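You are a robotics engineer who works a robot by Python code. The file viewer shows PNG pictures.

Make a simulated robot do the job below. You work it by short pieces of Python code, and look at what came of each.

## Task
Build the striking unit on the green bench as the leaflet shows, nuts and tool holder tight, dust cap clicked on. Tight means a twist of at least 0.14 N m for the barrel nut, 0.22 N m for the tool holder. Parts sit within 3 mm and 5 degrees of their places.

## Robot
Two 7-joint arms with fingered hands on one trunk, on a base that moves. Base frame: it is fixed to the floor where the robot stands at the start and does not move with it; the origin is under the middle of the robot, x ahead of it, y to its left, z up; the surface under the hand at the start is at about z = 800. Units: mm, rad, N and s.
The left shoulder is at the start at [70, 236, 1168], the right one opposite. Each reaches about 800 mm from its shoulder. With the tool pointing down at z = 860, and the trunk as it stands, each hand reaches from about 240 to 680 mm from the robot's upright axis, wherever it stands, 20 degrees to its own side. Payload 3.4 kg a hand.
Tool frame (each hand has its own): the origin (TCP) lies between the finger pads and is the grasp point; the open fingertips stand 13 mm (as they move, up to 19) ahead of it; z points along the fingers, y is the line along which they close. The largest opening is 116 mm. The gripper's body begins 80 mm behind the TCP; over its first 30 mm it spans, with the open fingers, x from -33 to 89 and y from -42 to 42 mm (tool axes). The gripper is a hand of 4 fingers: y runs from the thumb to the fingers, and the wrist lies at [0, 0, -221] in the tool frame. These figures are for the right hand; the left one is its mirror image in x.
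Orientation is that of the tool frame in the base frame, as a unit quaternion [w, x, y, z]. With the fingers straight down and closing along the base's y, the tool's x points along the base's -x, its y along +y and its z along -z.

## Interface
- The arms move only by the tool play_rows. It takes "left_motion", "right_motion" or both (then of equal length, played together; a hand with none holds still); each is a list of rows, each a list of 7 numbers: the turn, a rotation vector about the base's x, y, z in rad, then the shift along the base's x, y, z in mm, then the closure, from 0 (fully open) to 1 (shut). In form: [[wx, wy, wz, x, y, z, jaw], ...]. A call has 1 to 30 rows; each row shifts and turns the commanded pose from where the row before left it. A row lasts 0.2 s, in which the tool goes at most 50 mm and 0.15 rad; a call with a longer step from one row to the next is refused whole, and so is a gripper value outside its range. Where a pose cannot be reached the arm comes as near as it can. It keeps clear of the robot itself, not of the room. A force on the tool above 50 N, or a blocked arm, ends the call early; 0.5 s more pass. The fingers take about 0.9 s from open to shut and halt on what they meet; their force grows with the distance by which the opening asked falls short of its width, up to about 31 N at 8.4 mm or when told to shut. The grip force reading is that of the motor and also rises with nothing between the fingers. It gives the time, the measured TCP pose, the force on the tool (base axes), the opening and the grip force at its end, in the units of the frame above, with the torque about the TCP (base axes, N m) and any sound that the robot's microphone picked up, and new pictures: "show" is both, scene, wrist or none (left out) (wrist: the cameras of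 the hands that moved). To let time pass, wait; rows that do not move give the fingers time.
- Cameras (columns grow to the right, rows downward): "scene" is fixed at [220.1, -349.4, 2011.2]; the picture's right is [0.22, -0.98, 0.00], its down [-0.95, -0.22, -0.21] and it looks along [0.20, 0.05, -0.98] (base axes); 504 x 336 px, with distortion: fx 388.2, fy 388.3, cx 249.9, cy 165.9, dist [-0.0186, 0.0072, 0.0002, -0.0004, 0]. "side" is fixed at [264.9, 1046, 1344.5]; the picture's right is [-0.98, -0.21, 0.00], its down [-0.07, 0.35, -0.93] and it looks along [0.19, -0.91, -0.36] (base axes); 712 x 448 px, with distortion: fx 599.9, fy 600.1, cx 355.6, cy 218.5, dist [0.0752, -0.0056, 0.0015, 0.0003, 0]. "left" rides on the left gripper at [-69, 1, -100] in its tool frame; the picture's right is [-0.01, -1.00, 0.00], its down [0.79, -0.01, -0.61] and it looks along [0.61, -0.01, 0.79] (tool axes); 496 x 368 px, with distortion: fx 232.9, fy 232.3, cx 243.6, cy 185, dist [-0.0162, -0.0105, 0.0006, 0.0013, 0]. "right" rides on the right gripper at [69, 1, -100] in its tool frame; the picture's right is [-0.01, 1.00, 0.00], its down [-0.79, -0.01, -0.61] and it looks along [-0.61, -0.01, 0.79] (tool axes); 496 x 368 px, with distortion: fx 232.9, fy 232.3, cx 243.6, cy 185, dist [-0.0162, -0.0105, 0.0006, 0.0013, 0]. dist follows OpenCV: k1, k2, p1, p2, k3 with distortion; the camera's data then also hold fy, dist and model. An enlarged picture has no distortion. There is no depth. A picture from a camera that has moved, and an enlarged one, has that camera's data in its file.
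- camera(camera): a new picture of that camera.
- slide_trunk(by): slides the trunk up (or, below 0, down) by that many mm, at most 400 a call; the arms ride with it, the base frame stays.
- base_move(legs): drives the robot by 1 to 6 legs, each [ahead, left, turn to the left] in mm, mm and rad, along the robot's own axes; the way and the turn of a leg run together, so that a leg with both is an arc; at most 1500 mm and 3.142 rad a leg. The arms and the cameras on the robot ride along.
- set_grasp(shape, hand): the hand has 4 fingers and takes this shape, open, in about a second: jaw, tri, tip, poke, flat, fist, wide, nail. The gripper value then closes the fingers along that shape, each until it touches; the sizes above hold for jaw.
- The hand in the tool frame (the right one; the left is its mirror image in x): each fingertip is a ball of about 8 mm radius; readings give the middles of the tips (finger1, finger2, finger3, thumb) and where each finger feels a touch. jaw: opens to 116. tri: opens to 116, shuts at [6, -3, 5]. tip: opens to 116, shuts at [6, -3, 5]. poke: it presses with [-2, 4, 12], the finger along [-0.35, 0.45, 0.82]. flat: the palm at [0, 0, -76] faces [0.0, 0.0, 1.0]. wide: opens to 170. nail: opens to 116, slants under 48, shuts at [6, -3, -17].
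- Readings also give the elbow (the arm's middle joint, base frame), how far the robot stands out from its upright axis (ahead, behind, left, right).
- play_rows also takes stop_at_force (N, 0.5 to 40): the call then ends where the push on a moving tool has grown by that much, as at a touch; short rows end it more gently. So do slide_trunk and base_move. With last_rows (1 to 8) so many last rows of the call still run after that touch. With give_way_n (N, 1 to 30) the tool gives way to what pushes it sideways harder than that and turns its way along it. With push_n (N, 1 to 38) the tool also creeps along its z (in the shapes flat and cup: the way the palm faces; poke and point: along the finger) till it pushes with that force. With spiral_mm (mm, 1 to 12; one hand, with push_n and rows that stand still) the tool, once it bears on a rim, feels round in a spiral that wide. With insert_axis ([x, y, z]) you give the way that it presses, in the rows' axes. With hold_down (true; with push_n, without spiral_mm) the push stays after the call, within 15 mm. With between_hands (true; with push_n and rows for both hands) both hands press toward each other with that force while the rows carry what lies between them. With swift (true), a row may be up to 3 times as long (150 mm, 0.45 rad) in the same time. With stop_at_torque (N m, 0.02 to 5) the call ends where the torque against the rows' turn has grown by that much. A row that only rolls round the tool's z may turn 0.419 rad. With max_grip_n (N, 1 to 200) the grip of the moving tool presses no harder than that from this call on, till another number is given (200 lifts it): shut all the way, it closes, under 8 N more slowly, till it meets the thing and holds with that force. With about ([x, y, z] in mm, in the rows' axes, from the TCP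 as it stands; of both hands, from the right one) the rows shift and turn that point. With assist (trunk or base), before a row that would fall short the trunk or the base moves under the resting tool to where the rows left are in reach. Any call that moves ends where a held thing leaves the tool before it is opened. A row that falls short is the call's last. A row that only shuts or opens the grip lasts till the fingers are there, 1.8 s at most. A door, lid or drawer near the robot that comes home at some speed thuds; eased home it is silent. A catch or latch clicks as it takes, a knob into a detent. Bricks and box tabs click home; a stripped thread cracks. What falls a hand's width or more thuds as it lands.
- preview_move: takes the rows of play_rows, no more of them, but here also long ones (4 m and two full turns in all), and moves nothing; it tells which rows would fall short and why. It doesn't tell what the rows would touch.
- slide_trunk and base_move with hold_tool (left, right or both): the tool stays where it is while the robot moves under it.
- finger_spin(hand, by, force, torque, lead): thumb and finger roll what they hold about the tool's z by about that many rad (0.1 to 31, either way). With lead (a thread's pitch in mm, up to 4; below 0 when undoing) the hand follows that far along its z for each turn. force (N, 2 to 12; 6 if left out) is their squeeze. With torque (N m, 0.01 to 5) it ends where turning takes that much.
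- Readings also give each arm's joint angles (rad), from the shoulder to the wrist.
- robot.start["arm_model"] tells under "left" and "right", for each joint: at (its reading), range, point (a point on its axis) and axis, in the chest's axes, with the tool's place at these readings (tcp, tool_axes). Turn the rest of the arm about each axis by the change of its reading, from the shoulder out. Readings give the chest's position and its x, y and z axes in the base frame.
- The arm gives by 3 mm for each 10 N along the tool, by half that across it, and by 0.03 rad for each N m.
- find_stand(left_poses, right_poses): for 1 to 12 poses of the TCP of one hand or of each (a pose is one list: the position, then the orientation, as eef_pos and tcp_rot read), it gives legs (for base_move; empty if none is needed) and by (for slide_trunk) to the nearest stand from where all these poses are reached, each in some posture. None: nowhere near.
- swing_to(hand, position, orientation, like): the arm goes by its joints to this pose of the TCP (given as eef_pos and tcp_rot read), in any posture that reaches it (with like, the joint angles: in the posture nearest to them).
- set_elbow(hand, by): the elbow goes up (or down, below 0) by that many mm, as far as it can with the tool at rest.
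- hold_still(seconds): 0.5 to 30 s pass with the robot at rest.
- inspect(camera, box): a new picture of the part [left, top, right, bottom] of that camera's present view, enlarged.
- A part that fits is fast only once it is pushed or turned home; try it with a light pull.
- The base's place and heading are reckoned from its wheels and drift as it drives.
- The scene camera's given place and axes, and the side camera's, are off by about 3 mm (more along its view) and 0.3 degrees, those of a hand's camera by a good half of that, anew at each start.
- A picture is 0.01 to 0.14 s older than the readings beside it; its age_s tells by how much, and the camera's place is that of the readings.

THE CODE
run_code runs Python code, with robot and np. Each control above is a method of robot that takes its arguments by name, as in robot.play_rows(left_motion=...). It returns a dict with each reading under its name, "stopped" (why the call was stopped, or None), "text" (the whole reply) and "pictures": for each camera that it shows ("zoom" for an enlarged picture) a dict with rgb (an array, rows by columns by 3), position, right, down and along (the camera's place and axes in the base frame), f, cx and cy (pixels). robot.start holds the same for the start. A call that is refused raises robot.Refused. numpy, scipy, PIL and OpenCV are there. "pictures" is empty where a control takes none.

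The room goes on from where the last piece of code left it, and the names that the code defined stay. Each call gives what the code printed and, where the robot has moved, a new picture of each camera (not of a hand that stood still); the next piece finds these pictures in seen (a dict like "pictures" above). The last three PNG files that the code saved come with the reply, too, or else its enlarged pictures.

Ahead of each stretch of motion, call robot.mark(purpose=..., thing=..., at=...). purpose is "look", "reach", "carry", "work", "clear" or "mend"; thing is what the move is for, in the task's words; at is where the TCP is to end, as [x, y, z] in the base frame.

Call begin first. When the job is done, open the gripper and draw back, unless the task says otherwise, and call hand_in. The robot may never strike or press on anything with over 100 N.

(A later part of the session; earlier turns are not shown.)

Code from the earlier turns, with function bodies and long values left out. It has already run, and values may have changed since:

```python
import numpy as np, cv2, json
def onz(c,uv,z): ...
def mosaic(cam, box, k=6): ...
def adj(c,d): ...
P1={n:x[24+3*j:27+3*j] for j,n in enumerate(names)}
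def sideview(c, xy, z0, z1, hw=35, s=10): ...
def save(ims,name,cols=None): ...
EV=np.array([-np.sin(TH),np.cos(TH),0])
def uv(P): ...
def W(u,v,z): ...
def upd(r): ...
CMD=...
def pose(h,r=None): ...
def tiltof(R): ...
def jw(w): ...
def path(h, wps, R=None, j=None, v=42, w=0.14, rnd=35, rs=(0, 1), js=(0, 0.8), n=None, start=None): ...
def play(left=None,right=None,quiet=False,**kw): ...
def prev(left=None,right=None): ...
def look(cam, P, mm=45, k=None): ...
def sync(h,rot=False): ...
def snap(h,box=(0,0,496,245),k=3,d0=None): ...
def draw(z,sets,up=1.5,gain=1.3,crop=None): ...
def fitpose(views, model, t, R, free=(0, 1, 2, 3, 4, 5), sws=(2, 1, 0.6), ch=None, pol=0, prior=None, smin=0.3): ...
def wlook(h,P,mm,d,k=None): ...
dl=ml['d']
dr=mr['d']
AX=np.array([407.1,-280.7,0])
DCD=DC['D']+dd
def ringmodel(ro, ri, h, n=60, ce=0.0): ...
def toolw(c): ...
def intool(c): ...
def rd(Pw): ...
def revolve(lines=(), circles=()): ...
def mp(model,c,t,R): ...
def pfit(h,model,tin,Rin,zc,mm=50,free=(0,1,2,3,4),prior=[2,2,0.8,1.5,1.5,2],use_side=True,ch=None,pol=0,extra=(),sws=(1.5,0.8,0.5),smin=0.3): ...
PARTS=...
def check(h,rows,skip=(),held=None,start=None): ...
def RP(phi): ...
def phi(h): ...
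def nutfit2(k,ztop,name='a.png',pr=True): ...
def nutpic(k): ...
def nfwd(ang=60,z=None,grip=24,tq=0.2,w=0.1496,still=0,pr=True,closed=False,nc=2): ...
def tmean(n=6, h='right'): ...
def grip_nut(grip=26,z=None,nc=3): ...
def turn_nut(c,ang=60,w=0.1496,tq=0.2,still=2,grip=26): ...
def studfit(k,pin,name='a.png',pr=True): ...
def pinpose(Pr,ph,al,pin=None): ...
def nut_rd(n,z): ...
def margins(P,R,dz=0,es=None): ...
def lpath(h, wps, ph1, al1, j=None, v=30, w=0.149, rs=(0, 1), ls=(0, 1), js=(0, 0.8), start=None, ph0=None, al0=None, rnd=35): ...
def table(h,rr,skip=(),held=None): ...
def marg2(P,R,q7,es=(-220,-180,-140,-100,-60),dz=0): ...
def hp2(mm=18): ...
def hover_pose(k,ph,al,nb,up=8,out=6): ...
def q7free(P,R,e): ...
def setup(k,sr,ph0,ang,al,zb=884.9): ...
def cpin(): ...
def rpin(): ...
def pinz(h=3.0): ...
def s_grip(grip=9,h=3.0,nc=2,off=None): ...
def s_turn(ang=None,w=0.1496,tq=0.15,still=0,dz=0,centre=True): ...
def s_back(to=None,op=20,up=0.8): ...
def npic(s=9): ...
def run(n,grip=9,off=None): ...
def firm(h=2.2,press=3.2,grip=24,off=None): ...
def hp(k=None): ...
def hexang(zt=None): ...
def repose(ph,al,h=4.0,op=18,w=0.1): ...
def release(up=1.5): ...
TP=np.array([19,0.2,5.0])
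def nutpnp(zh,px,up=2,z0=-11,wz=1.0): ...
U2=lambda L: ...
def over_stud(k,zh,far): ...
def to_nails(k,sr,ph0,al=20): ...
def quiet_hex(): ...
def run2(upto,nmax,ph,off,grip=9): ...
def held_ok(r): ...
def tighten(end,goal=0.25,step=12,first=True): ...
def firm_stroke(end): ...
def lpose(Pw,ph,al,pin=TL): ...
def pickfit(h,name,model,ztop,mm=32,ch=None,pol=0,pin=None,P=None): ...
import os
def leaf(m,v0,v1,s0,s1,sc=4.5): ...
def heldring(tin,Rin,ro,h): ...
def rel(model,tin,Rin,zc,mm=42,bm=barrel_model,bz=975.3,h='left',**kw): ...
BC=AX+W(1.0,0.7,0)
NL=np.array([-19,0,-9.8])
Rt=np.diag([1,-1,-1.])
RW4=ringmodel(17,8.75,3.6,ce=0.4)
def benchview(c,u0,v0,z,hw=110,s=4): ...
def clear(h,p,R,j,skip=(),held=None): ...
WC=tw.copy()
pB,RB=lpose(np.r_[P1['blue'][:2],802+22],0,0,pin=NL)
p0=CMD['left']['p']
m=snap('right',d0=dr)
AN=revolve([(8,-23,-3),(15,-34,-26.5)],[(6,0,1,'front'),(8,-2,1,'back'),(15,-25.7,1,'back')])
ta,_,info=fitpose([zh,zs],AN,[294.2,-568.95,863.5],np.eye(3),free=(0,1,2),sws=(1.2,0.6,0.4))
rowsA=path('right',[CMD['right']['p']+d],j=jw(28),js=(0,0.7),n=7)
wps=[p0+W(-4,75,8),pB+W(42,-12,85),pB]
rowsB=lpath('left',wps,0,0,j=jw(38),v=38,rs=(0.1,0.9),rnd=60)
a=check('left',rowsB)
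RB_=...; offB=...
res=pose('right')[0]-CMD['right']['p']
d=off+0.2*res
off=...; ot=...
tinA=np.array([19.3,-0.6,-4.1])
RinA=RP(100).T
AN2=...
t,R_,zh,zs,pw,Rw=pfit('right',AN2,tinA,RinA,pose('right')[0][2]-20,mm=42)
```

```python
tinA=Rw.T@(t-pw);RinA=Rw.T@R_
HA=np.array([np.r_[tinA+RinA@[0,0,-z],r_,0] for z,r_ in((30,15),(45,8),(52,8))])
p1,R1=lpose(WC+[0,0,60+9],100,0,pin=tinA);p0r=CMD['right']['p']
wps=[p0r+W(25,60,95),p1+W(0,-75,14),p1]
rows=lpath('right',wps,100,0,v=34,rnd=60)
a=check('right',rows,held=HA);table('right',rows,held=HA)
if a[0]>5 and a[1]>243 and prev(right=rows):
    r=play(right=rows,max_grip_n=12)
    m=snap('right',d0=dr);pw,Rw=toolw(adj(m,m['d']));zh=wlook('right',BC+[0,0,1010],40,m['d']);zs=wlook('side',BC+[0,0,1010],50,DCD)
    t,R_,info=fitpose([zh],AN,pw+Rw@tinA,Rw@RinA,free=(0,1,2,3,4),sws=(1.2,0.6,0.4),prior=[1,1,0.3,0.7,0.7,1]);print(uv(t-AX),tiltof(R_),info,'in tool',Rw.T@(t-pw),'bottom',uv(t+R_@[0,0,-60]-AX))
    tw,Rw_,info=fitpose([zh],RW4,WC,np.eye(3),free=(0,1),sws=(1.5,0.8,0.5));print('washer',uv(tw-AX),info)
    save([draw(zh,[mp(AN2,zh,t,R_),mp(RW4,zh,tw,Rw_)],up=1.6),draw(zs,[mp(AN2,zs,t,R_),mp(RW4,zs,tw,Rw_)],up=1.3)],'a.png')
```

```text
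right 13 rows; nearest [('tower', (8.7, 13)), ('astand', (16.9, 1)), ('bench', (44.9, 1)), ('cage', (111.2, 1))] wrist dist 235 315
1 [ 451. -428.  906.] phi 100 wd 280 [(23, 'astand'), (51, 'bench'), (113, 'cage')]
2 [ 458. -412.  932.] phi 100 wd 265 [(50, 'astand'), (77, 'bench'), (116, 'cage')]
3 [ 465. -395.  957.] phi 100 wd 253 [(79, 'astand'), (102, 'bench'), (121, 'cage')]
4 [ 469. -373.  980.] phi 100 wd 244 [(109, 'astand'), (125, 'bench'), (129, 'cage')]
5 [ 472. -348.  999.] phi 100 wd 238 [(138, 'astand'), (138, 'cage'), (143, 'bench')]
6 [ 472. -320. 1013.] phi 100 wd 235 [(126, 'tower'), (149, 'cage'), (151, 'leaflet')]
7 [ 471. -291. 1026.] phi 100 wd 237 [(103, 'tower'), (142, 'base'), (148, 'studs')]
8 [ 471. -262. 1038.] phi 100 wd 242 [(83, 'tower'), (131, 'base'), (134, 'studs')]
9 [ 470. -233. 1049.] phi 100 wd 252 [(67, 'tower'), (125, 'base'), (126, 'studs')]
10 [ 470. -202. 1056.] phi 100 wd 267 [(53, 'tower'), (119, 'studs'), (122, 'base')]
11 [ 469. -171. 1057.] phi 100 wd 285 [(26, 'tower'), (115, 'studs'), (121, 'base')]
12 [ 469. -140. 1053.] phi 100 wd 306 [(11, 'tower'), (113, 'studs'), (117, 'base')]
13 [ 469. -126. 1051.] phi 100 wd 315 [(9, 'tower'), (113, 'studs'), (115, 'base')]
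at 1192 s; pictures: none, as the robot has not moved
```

```python
wps=[p0r+W(48,65,95),p1+W(22,-80,14),p1]
rows=lpath('right',wps,100,0,v=34,rnd=60)
a=check('right',rows,held=HA)
def anv():
    global m,pw,Rw,zh,zs,t,R_,tw
    m=snap('right',d0=dr);pw,Rw=toolw(adj(m,m['d']));zc=pw[2]-45;zh=wlook('right',BC+[0,0,zc],40,m['d']);zs=wlook('side',BC+[0,0,zc],50,DCD)
    t,R_,info=fitpose([zh],AN,pw+Rw@tinA,Rw@RinA,free=(0,1,2,3,4),sws=(1.2,0.6,0.4),prior=[1,1,0.3,0.7,0.7,1]);print(uv(t-AX),tiltof(R_),info,'in tool',Rw.T@(t-pw),'bottom',uv(t+R_@[0,0,-60]-AX))
    tw,Rw_,info=fitpose([zh],RW4,WC,np.eye(3),free=(0,1),sws=(1.5,0.8,0.5));print('washer',uv(tw-AX),info)
    save([draw(zh,[mp(AN2,zh,t,R_),mp(RW4,zh,tw,Rw_)],up=1.6),draw(zs,[mp(AN2,zs,t,R_),mp(RW4,zs,tw,Rw_)],up=1.3)],'a.png')
if a[0]>5 and a[1]>248 and prev(right=rows):
    r=play(right=rows,max_grip_n=12);anv()
```

```text
right 13 rows; nearest [('tower', (8.7, 13)), ('astand', (16.6, 1)), ('bench', (44.6, 1)), ('cage', (110.7, 1))] wrist dist 257 315
preview: ['every row is in reach']
right t 1195.9 p [ 407.7 -264.3 1051.8] d_cmd [-0.74 -0.94  1.14] yaw 81.81 tilt [ 0.16 -0.01] F [-0.3, -0.2, -1.2] T [0.05, -0.01, -0.02] w 9.7 g 11.8
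   tips [[18.7, 12.4, 4.6], [-18.8, 4.9, 3.7], [-19.2, -5.0, 3.7], [19.3, -14.2, 3.6]] touch [[18.8, 7.4, 4.1], None, None, [19.5, -9.3, 3.6]] q [1.398, 0.396, -1.541, 2.213, -1.726, 1.637, 1.644] elb uv [ 510.61 -428.72 1258.8 ]
reg 107 dp [ 2.85  0.9  -0.23] dr [0.01 0.08 0.07] res 0.07 sd [0.07 0.07 0.05]
[   0.39   -0.12 1056.93] [-0.4  -1.04] {'n': 85, 'med': 0.25, 'inl': 0.81} in tool [19.36 -0.69 -4.19] bottom [  0.46   1.04 996.94]
washer [ -0.06   1.1  988.33] {'n': 57, 'med': 0.57, 'inl': 0.65}
at 1196 s; pictures: scene, right, side, a.png
```

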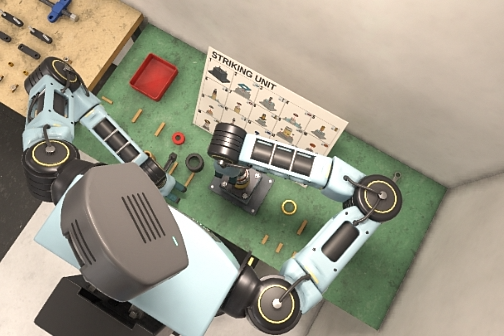

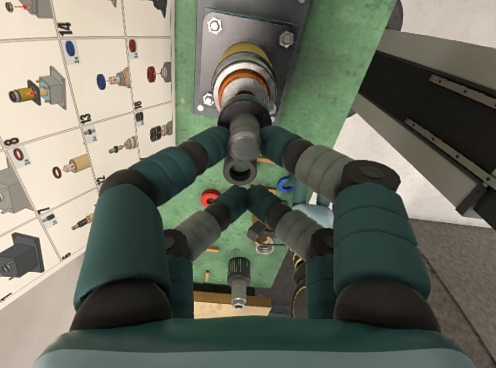

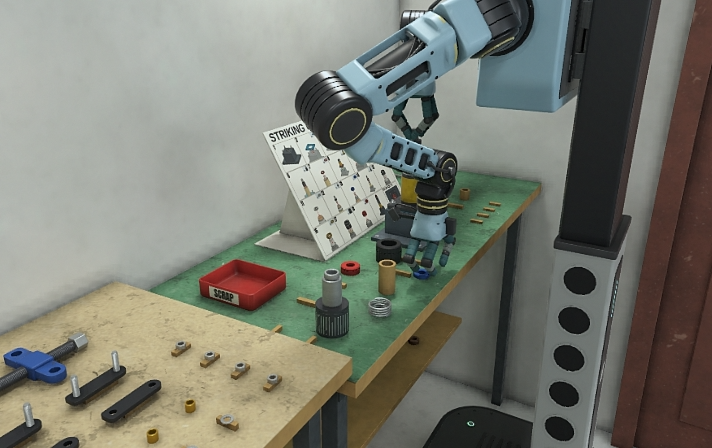

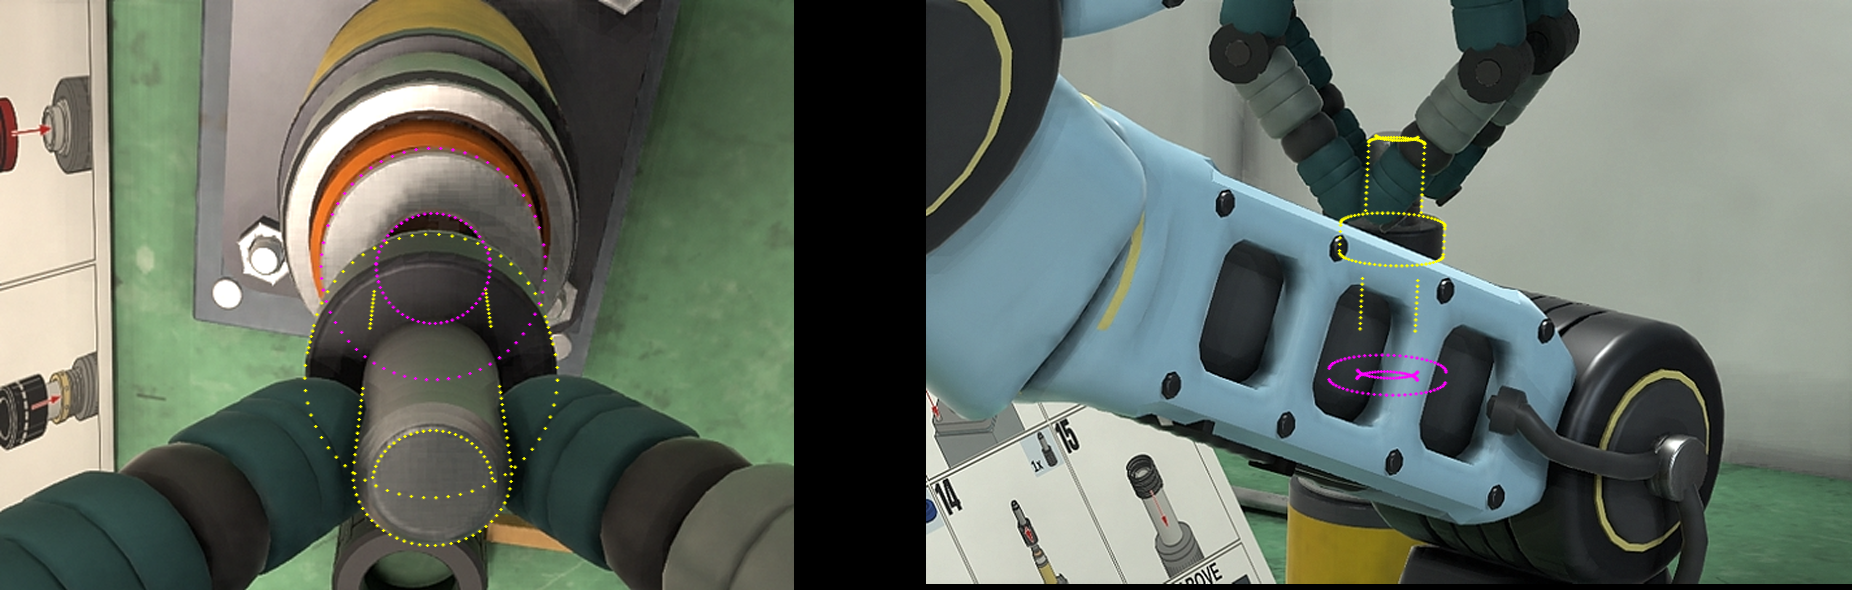

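```python
rows=[[0,0,0,0,0,-3,1.0],[0,0,0,0,0,-3,1.0]]+[[0,0,0,0,0,-2,1.0]]*5+[[0,0,0,*(0.1*EV[:2]),-3,1.0]]*5+[[0,0,0,0,0,-1.2,1.0]]*4
r=play(right=rows,max_grip_n=12,stop_at_force=3)
if r['stopped']: sync('right')
anv()
```

```text
right t 1199.6 p [ 409.  -264.5 1015.6] d_cmd [ 0.41 -1.62  0.74] yaw 81.81 tilt [ 0.15 -0.17] F [0.2, 0.1, 1.1] T [0.02, 0.03, -0.03] w 9.8 g 11.9
   tips [[18.7, 12.4, 4.6], [-18.8, 4.9, 3.7], [-19.2, -5.0, 3.7], [19.3, -14.2, 3.6]] touch [[19.1, 7.5, 4.4], None, None, [18.9, -9.8, 3.3]] q [1.347, 0.398, -1.616, 2.189, -1.82, 1.585, 1.63] elb uv [ 507.59 -432.42 1240.3 ]
reg 95 dp [3.78 2.35 0.5 ] dr [-0.03  0.07  0.04] res 0.08 sd [0.08 0.08 0.06]
[   0.89    0.16 1022.87] [ 0.12 -1.02] {'n': 93, 'med': 0.42, 'inl': 0.69} in tool [19.2  -0.76 -4.26] bottom [  0.44   1.14 962.88]
washer [  1.25   1.53 988.33] {'n': 47, 'med': 0.81, 'inl': 0.51}
at 1200 s; pictures: scene, right, side, a.png
```

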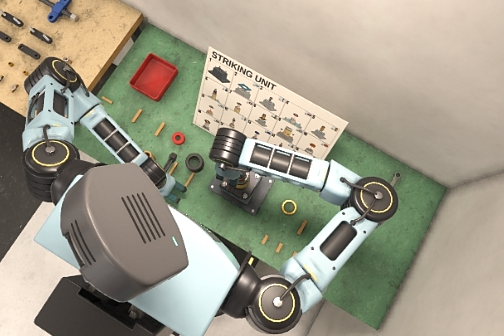

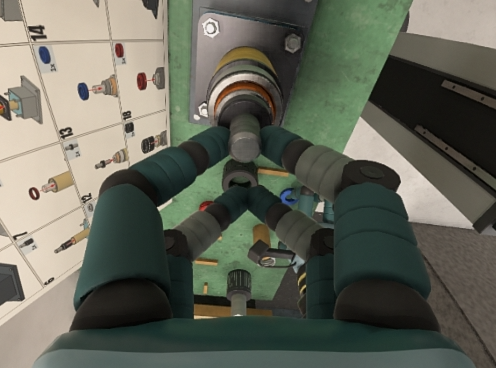

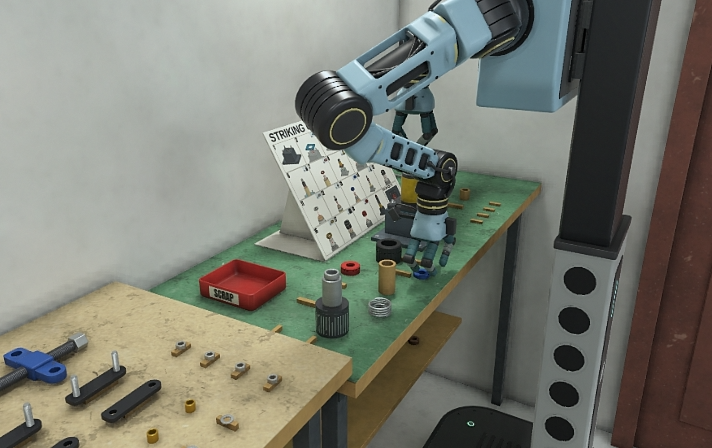

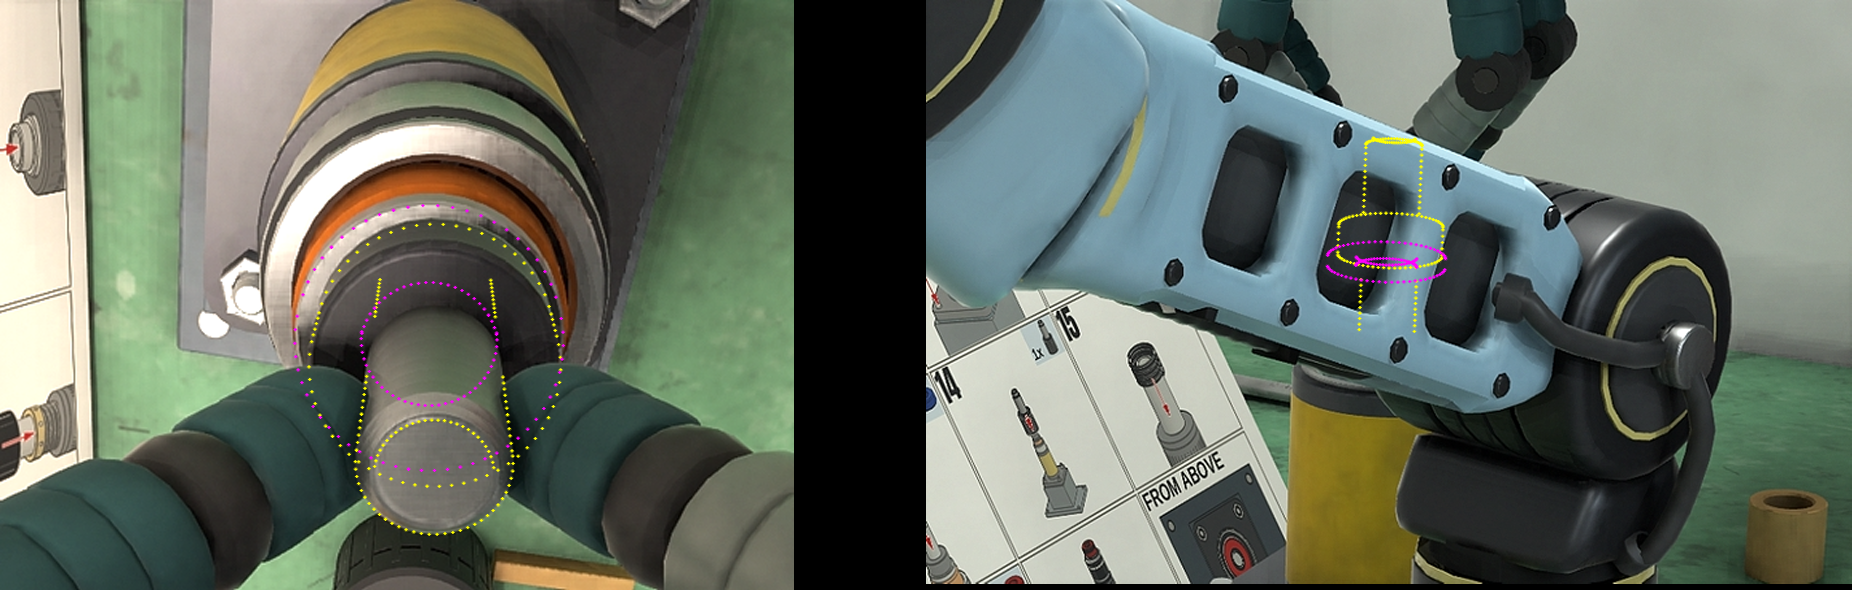

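```python
TOWER=[(27,954),(24.3,975.5),(18,988.6),(15,998.4),(8,1023.4)]
p0r=CMD['right']['p']
pPark=rd(W(490,-385,900))
robot.mark(purpose='clear',thing='anvil',at=[float(a) for a in pPark])
r=play(right=[[0,0,0,0,0,0,jw(20)],[0,0,0,0,0,3,jw(28)],[0,0,0,0,0,10,jw(32)],[0,0,0,0,0,14,jw(34)]],max_grip_n=12,quiet=True)
m=snap('right',d0=dr);zh=wlook('right',BC+[0,0,1005],32,m['d'])
ta,Ra,info=fitpose([zh],AN,BC+[0,0,1023.2],np.eye(3),free=(0,1,2,3,4),sws=(1.2,0.6,0.4),prior=[2,2,0.5,1,1,1]);print(uv(ta-AX),tiltof(Ra),info)
save([draw(zh,[mp(AN,zh,ta,Ra)],up=1.6)],'b.png')
p0r=CMD['right']['p']
rowsR=lpath('right',[p0r+W(12,-85,4),W(505,-320,985),pPark],100,0,v=38,rnd=60)
a=check('right',rowsR);table('right',rowsR)
res=pose('left')[0]-CMD['left']['p'];print(res)
d=offB+0.5*res;d[2]=-15.5
rowsL=path('left',[CMD['left']['p']+d],n=4)
check('left',rowsL,skip=('blue',))
```

```text
reg 126 dp [2.72 0.11 0.37] dr [-0.    0.12  0.12] res 0.07 sd [0.08 0.06 0.04]
[   0.82    0.17 1022.68] [0.26 0.76] {'n': 105, 'med': 0.27, 'inl': 0.88}
right 10 rows; nearest [('tower', (15.3, 2)), ('astand', (64.2, 10)), ('cage', (83.3, 10)), ('bench', (84.7, 10))] wrist dist 264 309
1 [ 472. -141. 1043.] phi 100 wd 305 [(18, 'tower'), (140, 'studs'), (149, 'base')]
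2 [ 477. -177. 1043.] phi 100 wd 286 [(16, 'tower'), (139, 'studs'), (149, 'base')]
3 [ 483. -212. 1037.] phi 100 wd 272 [(38, 'tower'), (134, 'studs'), (144, 'base')]
4 [ 489. -245. 1026.] phi 100 wd 265 [(66, 'tower'), (127, 'studs'), (134, 'base')]
5 [ 495. -277. 1009.] phi 100 wd 264 [(88, 'tower'), (125, 'studs'), (126, 'leaflet')]
6 [ 499. -306.  989.] phi 100 wd 268 [(113, 'leaflet'), (113, 'tower'), (127, 'base')]
7 [ 500. -333.  965.] phi 100 wd 274 [(102, 'leaflet'), (130, 'base'), (133, 'tower')]
8 [ 496. -357.  938.] phi 100 wd 284 [(96, 'leaflet'), (115, 'astand'), (117, 'cage')]
9 [ 491. -379.  910.] phi 100 wd 296 [(79, 'astand'), (90, 'leaflet'), (92, 'cage')]
10 [ 489. -388.  898.] phi 100 wd 302 [(64, 'astand'), (83, 'cage'), (85, 'bench')]
[2.46 2.49 0.84]
left 4 rows; nearest [('bench', (5.4, 4)), ('strips', (9.9, 4)), ('pstand', (21.0, 1)), ('sleeve', (54.3, 4))] wrist dist 295 307
at 1202 s; pictures: scene, right, side, b.png
```

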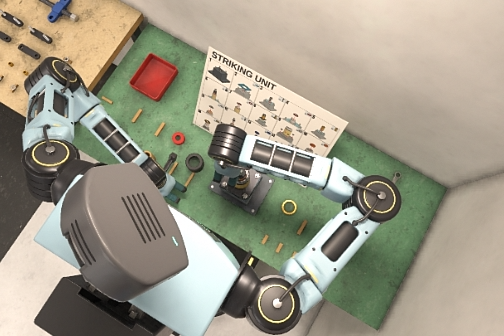

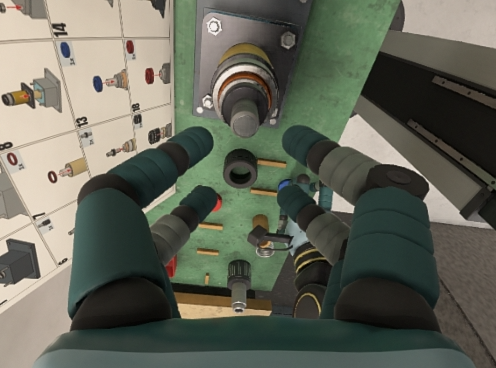

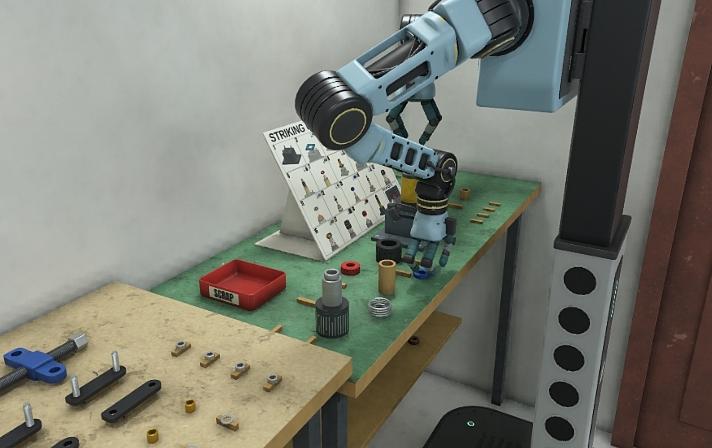

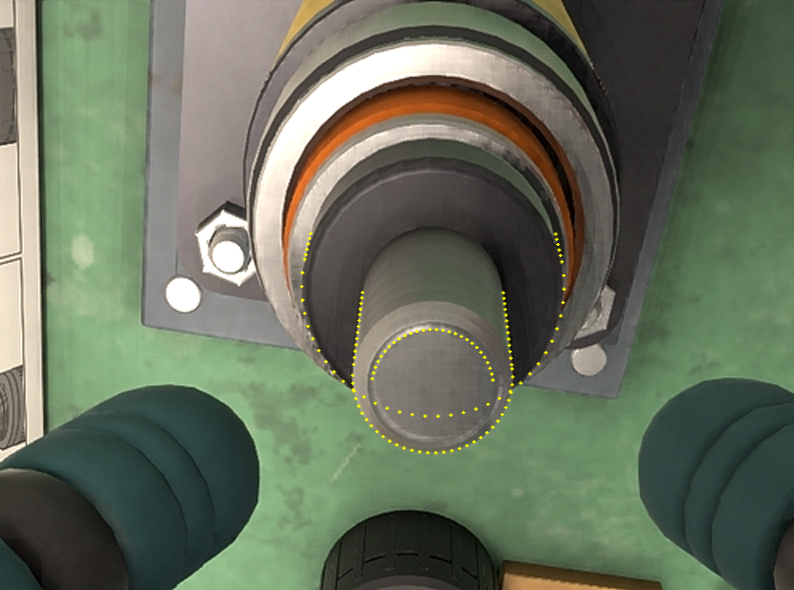

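```python
AC=ta.copy()
robot.mark(purpose='reach',thing='blue ring',at=[float(a) for a in pose('left')[0]+offB+[0,0,-5]])
r=play(left=rowsL,right=rowsR,max_grip_n=5)
tB,offB=pickfit('left','blue',RB_,810,pin=NL);print('in tool',pose('left')[1].T@offB)
zs=wlook('side',tB,30,DCD);save([sideview(zs,tB[:2],795,835,hw=40,s=12)],'b.png')
```

```text
left t 1205.0 p [340.4 -56.6 796. ] d_cmd [-0.89  1.23 -0.26] yaw -17.61 tilt [-0.36 -0.06] F [-0.1, 0.2, 0.7] T [0.01, 0.01, -0.02] w 38.1 g 0.0
   tips [[-19.8, 26.6, -15.9], [18.6, 26.1, -17.5], [19.1, -26.4, -16.7], [-19.0, -26.4, -16.4]] touch None q [0.951, 0.82, -2.244, 2.224, -2.717, 1.127, 0.284] elb uv [ 403.03  303.06 1171.5 ]
right t 1205.0 p [ 348.4 -520.5  899. ] d_cmd [ 1.35 -1.58  1.32] yaw 81.81 tilt [ 0.16 -0.01] F [0.1, -0.3, -0.4] T [0.04, 0.0, -0.03] w 35.8 g 0.1
   tips [[19.3, 24.8, 3.7], [-19.4, 24.9, 4.6], [-19.4, -25.3, 4.1], [18.9, -25.2, 4.5]] touch None q [1.096, 1.342, -1.766, 2.251, -2.108, 1.148, 0.874] elb uv [ 328.92 -608.55 1258.4 ]
reg 21 dp [-1.05  2.56  1.37] dr [0.06 0.1  0.17] res 0.28 sd [0.15 0.11 0.06]
part uv [361.97  51.21 810.  ] {'n': 106, 'med': 0.56, 'inl': 0.64} pw-read [1.46 0.57 3.48]
part-pin uv [0.3  0.05 0.76]
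in tool [-0.3   0.05 -0.76]
at 1205 s; pictures: scene, right, left, side, a.png, b.png
```

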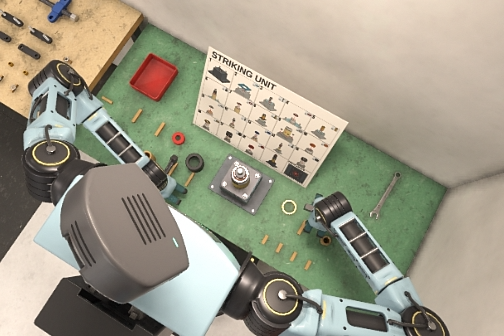

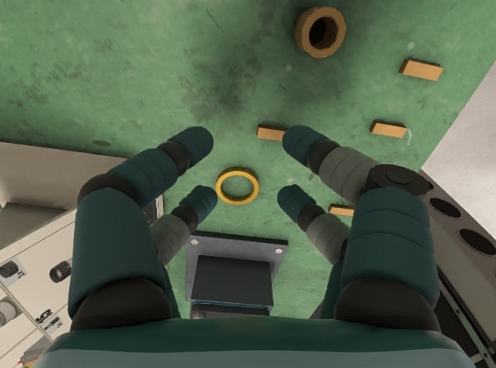

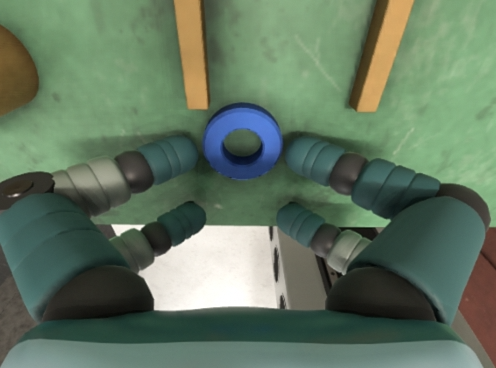

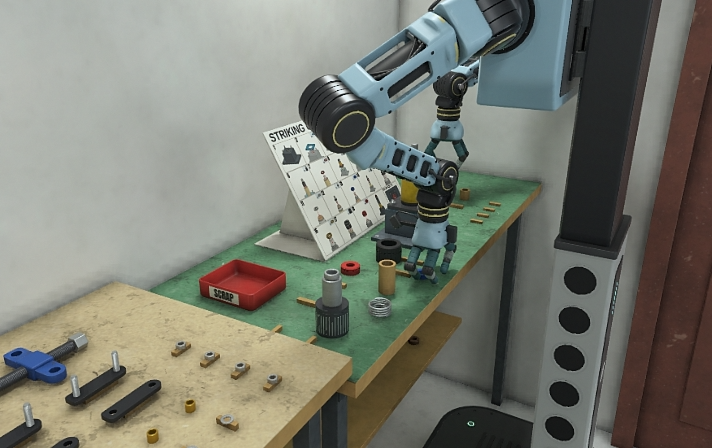

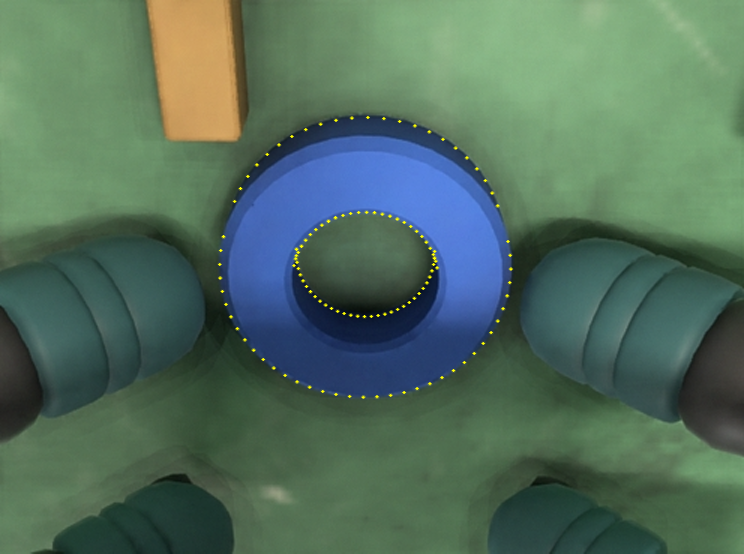

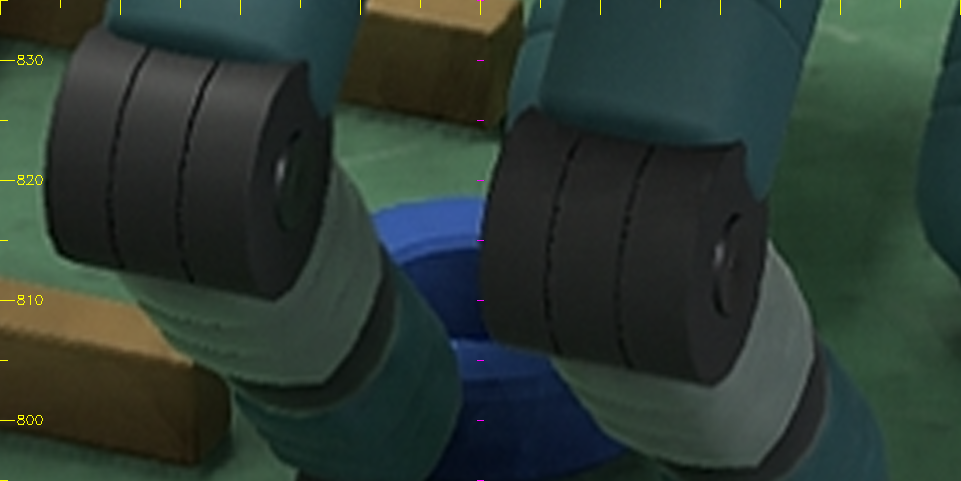

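```python
r=play(left=[[0,0,0,0,0,-1.5,jw(38)],[0,0,0,0,0,-1.5,jw(38)]]+[[0,0,0,0,0,0,jw(38)]]*3,push_n=4,max_grip_n=5);sync('left')
r=play(left=[[0,0,0,0,0,0,1.0]]*6,push_n=4,max_grip_n=5);sync('left')
if r['left_grasp_force']>3.5:
    PARTS.pop('blue',None)
    robot.mark(purpose='carry',thing='blue ring',at=[float(a) for a in lpose(AC+[0,0,-17],0,0,pin=np.array([-19,0,-14]))[0]])
    r=play(left=[[0,0,0,0,0,z,1.0] for z in(1,3,8,8)],max_grip_n=5)
    zA=intool(look('left',pose('left')[0]+pose('left')[1]@[-19,0,-10],28))
    t,R_,info=fitpose([zA],RB_,[-19,0,-14.],Rt,free=(0,1,2,3,4),sws=(1.5,0.8,0.4),prior=[2,2,2,4,4,2]);print(t,np.degrees(R_[:2,2]),info)
    save([draw(zA,[mp(RB_,zA,t,R_)],up=1.8)],'a.png')
```

```text
left_mean force: [0.96, 0.22, 5.72]
right_mean force: [0.16, -0.14, 0.14]
left t 1206.5 p [341.2 -57.9 792.8] d_cmd [-0.09 -0.07 -0.46] yaw -17.61 tilt [0. 0.] F [1.4, -0.5, 4.3] T [0.04, -0.01, 0.02] w 36.8 g 0.0
   tips [[-19.8, 26.6, -15.9], [18.1, 26.0, -15.9], [19.1, -26.4, -16.7], [-19.0, -26.4, -16.4]] touch [[-19.5, 25.2, -6.8], [17.8, 24.6, -6.8], None, [-19.5, -25.4, -6.6]] q [0.942, 0.817, -2.243, 2.21, -2.724, 1.121, 0.284] elb uv [ 401.8   305.29 1170.3 ]
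left_mean force: [-0.26, -0.11, 2.09]
right_mean force: [-0.16, 0.08, 0.14]
left t 1208.4 p [342.2 -57.  791.5] d_cmd [ 1.   0.9 -1.3] yaw -17.61 tilt [-0.11  0.02] F [-0.9, 0.7, 1.4] T [-0.05, -0.03, 0.03] w 20.6 g 4.0
   tips [[-19.2, 22.9, -17.8], [18.5, 6.6, -18.8], [18.9, -7.4, -18.6], [-18.7, -23.3, -17.5]] touch [[-20.2, 17.9, -16.2], None, None, [-19.9, -18.1, -15.3]] q [0.941, 0.815, -2.243, 2.204, -2.723, 1.117, 0.284] elb uv [ 402.72  308.32 1168.3 ]
left t 1209.9 p [340.3 -57.5 811.2] d_cmd [-1.9 -0.5 -0.3] yaw -17.61 tilt [-0.24 -0.08] F [0.4, 0.7, 0.2] T [-0.01, 0.0, -0.02] w 20.1 g 3.8
   tips [[-19.0, 23.1, -16.6], [19.0, 6.9, -17.8], [19.3, -6.9, -17.8], [-18.7, -23.3, -17.5]] touch [[-20.6, 16.6, -16.0], None, None, [-20.6, -17.4, -16.1]] q [0.972, 0.848, -2.238, 2.279, -2.705, 1.159, 0.276] elb uv [ 401.86  313.29 1176.9 ]
[-20.04   0.38 -15.71] [1.64 0.64] {'n': 115, 'med': 0.59, 'inl': 0.7}
at 1210 s; pictures: scene, left, side, a.png
```

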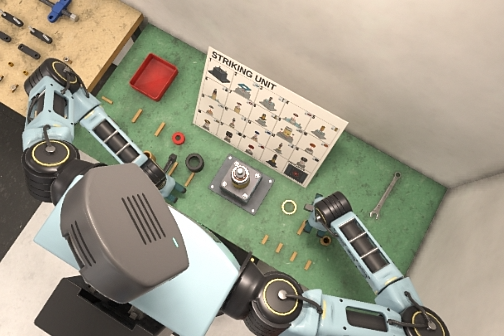

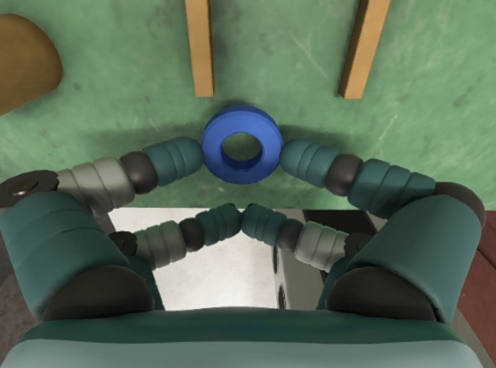

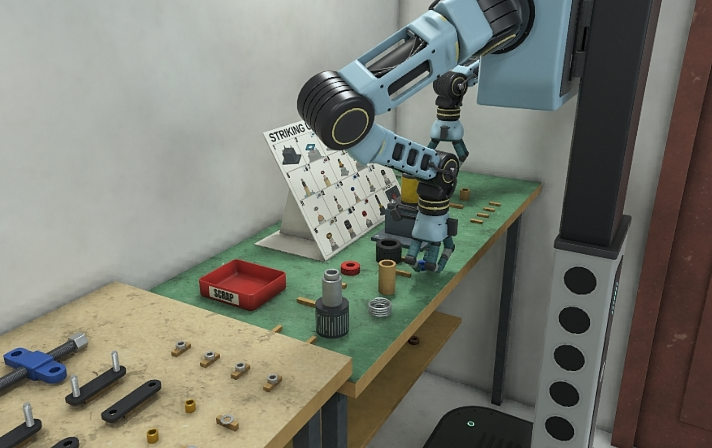

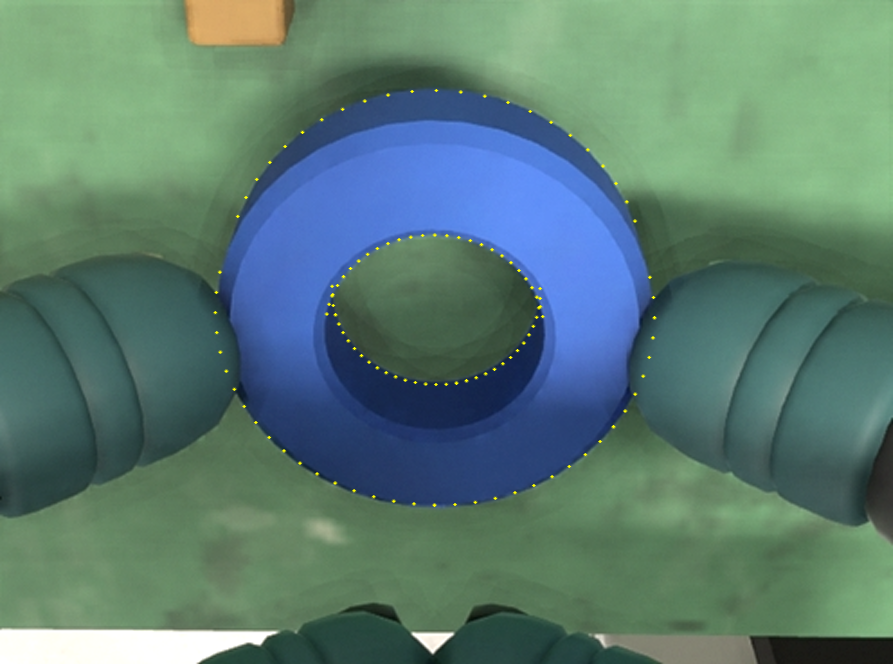

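```python
tinB=np.array([-20.0,0.3,-15.8]);RinB=RP(0).T
r=play(left=lpath('left',[CMD['left']['p']+W(14,-6,36)],6,0,v=14,ph0=0.1),max_grip_n=5)
zB=intool(look('left',pose('left')[0]+pose('left')[1]@[-19,0,-10],28))
t,R_,info=fitpose([zB],RB_,[-20,0.3,-15.7],Rt,free=(0,1,2,3,4),sws=(1.5,0.8,0.4),prior=[2,2,2,4,4,2]);print(t,np.degrees(R_[:2,2]),info)
save([draw(zB,[mp(RB_,zB,t,R_)],up=1.8)],'a.png')
p1,R1=lpose(AC+[0,0,8+8],60,0,pin=tinB)
wps=[W(455,35,960),p1+W(12,75,14),p1]
rows=lpath('left',wps,60,0,v=34,rnd=60,rs=(0,0.85))
HB=heldring(tinB,RinB,17,8);check('left',rows,held=HB);table('left',rows,held=HB);prev(left=rows)
```

```text
left t 1211.7 p [353.  -68.3 845.6] d_cmd [-0.7  -1.31 -1.9 ] yaw -11.36 tilt [-0.11  0.01] F [0.0, 1.0, 0.2] T [-0.04, 0.02, 0.01] w 20.1 g 2.7
   tips [[-19.0, 23.1, -16.6], [19.0, 6.9, -17.8], [19.3, -6.9, -17.8], [-18.7, -23.3, -17.5]] touch [[-20.4, 17.2, -14.9], None, None, [-20.0, -17.4, -16.2]] q [1.019, 0.888, -2.162, 2.377, -2.609, 1.241, 0.332] elb uv [ 402.49  319.17 1187.4 ]
[-20.03   0.37 -15.32] [2.38 0.46] {'n': 113, 'med': 0.35, 'inl': 0.75}
left 12 rows; nearest [('tower', (8.2, 12)), ('pstand', (40.5, 1)), ('sleeve', (42.9, 1)), ('strips', (52.1, 1))] wrist dist 251 363
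1 [367.  43. 858.] phi 9 wd 265 [(43, 'sleeve'), (44, 'pstand'), (57, 'strips')]
2 [388.  41. 883.] phi 14 wd 256 [(54, 'sleeve'), (64, 'pstand'), (82, 'strips')]
3 [410.  39. 908.] phi 20 wd 252 [(76, 'sleeve'), (87, 'pstand'), (99, 'base')]
4 [430.  35. 933.] phi 26 wd 251 [(98, 'tower'), (101, 'sleeve'), (113, 'base')]
5 [448.  23. 957.] phi 32 wd 255 [(86, 'tower'), (125, 'sleeve'), (125, 'studs')]
6 [459.   1. 979.] phi 38 wd 264 [(75, 'tower'), (131, 'studs'), (132, 'base')]
7 [465. -26. 997.] phi 44 wd 276 [(56, 'tower'), (131, 'studs'), (135, 'base')]
8 [ 470.  -54. 1012.] phi 49 wd 291 [(44, 'tower'), (137, 'studs'), (143, 'base')]
9 [ 471.  -85. 1023.] phi 55 wd 310 [(29, 'tower'), (143, 'studs'), (151, 'base')]
10 [ 470. -117. 1026.] phi 60 wd 331 [(14, 'tower'), (145, 'studs'), (154, 'base')]
11 [ 466. -150. 1023.] phi 60 wd 353 [(10, 'tower'), (142, 'studs'), (151, 'base')]
12 [ 464. -164. 1021.] phi 60 wd 363 [(8, 'tower'), (139, 'studs'), (148, 'base')]
preview: ['every row is in reach']
at 1212 s; pictures: scene, left, side, a.png
```

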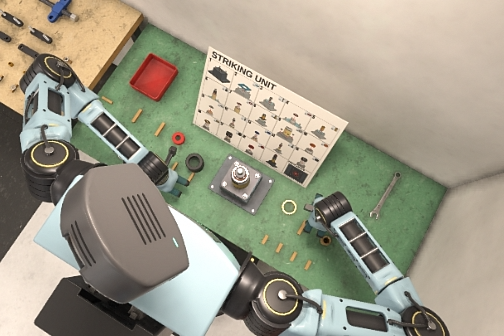

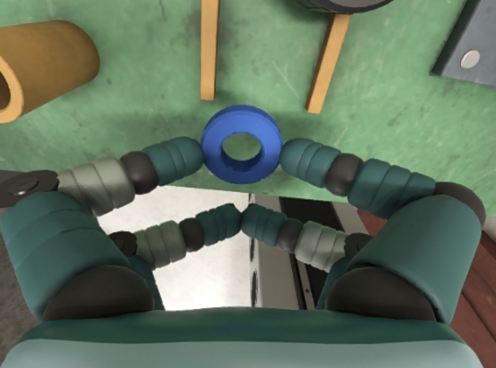

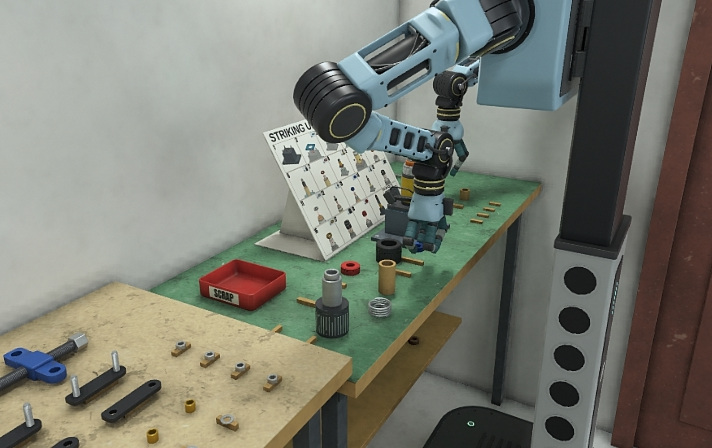

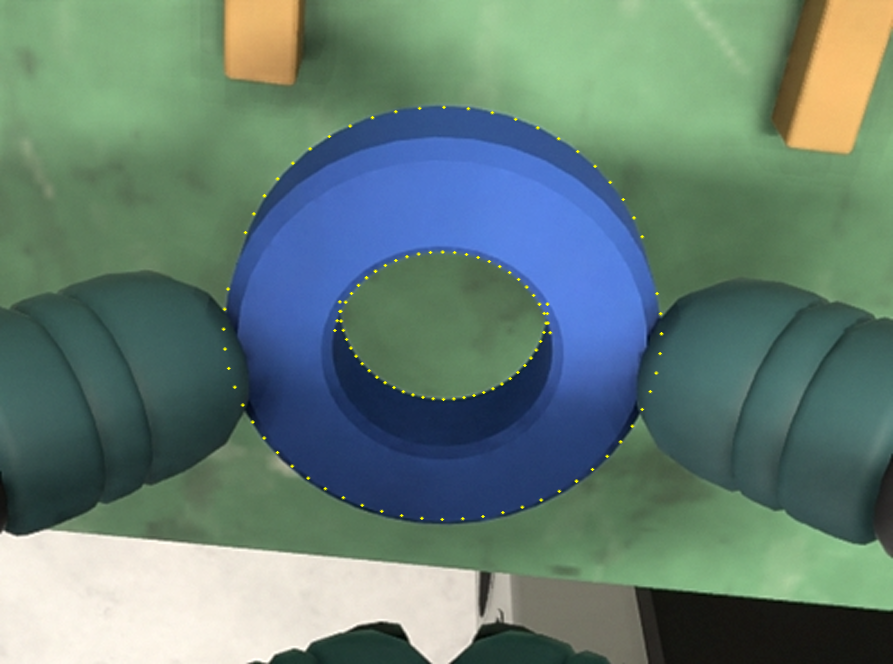

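```python
r=play(left=rows,max_grip_n=5)
AN3=revolve([(8,-23,-3),(15,-34,-26.5),(18,-47,-41)],[(15,-25.7,1,'back')])
def relA(mm=36,zc=1020):
    global t,R_,zh,zs,pw,Rw,ta
    t,R_,zh,zs,pw,Rw=pfit('left',RB_,tinB,RinB,zc,mm=mm,prior=[2,2,2,4,4,2])
    ta,Ra,info=fitpose([zh,zs],AN3,AC,np.eye(3),free=(0,1),sws=(1.5,0.8,0.5));print('anvil',uv(ta-AX),info,'ring-anvil',uv(t-ta))
    save([draw(zh,[mp(RB_,zh,t,R_),mp(AN3,zh,ta,Ra)],up=1.6),draw(zs,[mp(RB_,zs,t,R_),mp(AN3,zs,ta,Ra)],up=1.3)],'a.png')
relA()
```

```text
STOPPED stopped in row 10 (left hand): the held thing left the tool; the commanded pose is now the measured one
heard: thud
stopped in row 10 (left hand): the held thing left the tool; the commanded pose is now the measured one
left t 1214.0 p [ 431.6 -176.4  999.2] d_cmd [ 39.65 120.97 -21.36] yaw 27.91 tilt [-0.17  0.19] F [-0.5, 0.2, 0.0] T [-0.07, 0.0, -0.01] w 7.5 g 0.1
   tips [[-19.2, 14.7, -18.0], [19.6, 6.3, -16.0], [18.7, -6.3, -16.3], [-19.3, -15.6, -18.0]] touch None q [1.293, 0.663, -1.648, 2.344, -1.899, 1.55, 0.915] elb uv [ 472.59  268.86 1238.3 ]
reg 145 dp [-0.06  1.69 -1.32] dr [-0.04  0.1   0.32] res 0.08 sd [0.06 0.02 0.03]
top [   5.85  125.69 1017.97] tilt uv [3.06 1.18] {'n': 145, 'med': 0.71, 'inl': 0.61} in tool [-20.7    0.27 -15.72]
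anvil [   1.94   -1.58 1022.68] {'n': 30, 'med': 0.36, 'inl': 0.83} ring-anvil [  3.91 127.26  -4.71]
at 1214 s; pictures: scene, left, side, a.png
```

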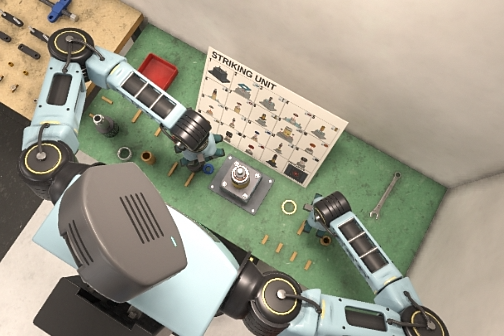

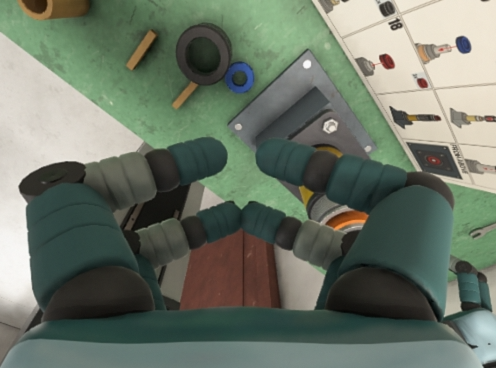

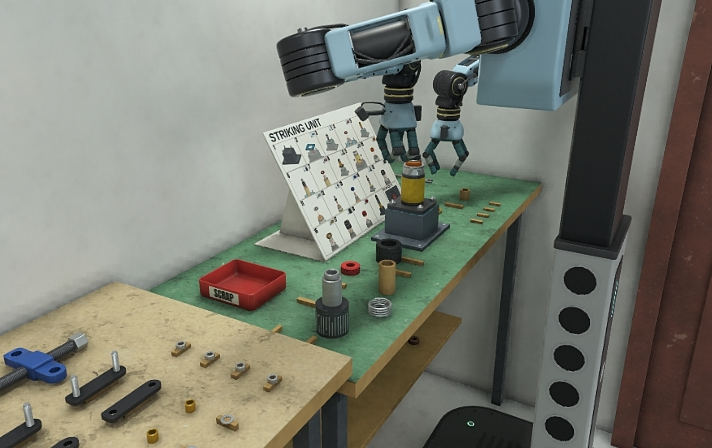

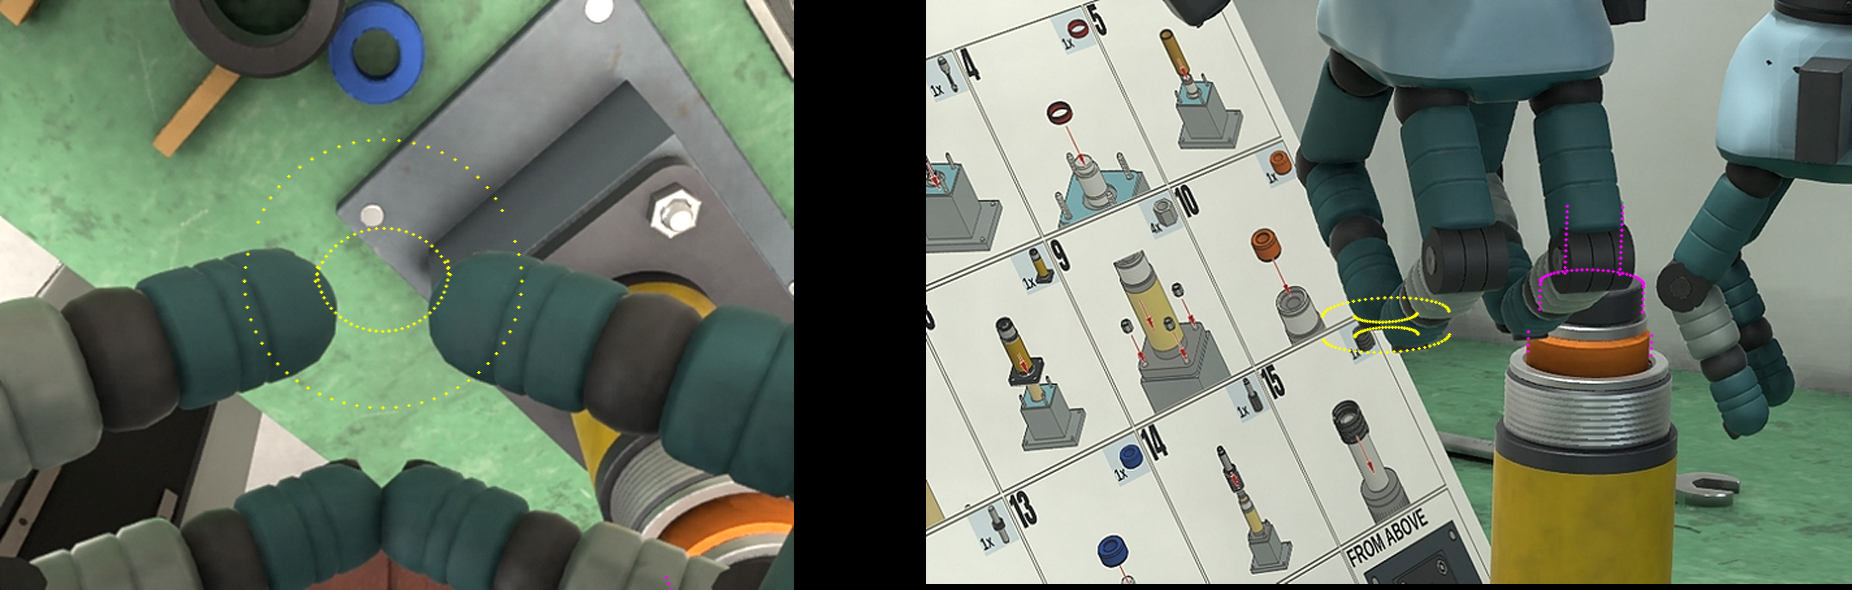

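```python
sync('left',rot=True);print(phi('left'),CMD['left'])
m=snap('left',d0=dl);c=adj(m,m['d'])
Pb=onz(adj(robot.camera(camera='left')['pictures']['left'],m['d']),np.array([[240,78.]]),810);print(uv(Pb))
zh=wlook('left',Pb,60,m['d'])
tB,_,info=fitpose([zh],RB_,Pb,np.eye(3),free=(0,1),sws=(3,1.5,0.6));print('blue',uv(tB),info)
SL=revolve([],[(27.5,-2,1,'back'),(17.5,-0.5,-1,'all')])
tS,_,info=fitpose([zh],SL,np.r_[P1['sleeve'][:2],842],np.eye(3),free=(0,1),sws=(2,1,0.6));print('sleeve',uv(tS),info)
ms=mosaic('scene',[160,120,270,220],k=6)
save([draw(zh,[mp(RB_,zh,tB,np.eye(3)),mp(SL,zh,tS,np.eye(3))],up=1.8),benchview(ms,460,-20,808,hw=100,s=4)],'a.png')
```

```text
45.67576884917886 {'p': array([ 431.6, -176.4,  999.2]), 'R': array([[-0.88, -0.47, -0.  ],
       [-0.47,  0.88,  0.  ],
       [ 0.  ,  0.  , -1.  ]]), 'j': 1.0}
reg 148 dp [-0.07  1.7  -1.32] dr [-0.04  0.1   0.32] res 0.08 sd [0.06 0.02 0.03]
[462.62 -28.34 810.  ]
blue [461.88 -28.39 810.  ] {'n': 108, 'med': 0.33, 'inl': 0.81}
sleeve [455.08  16.07 842.  ] {'n': 83, 'med': 0.66, 'inl': 0.59}
at 1214 s; pictures: a.png
```

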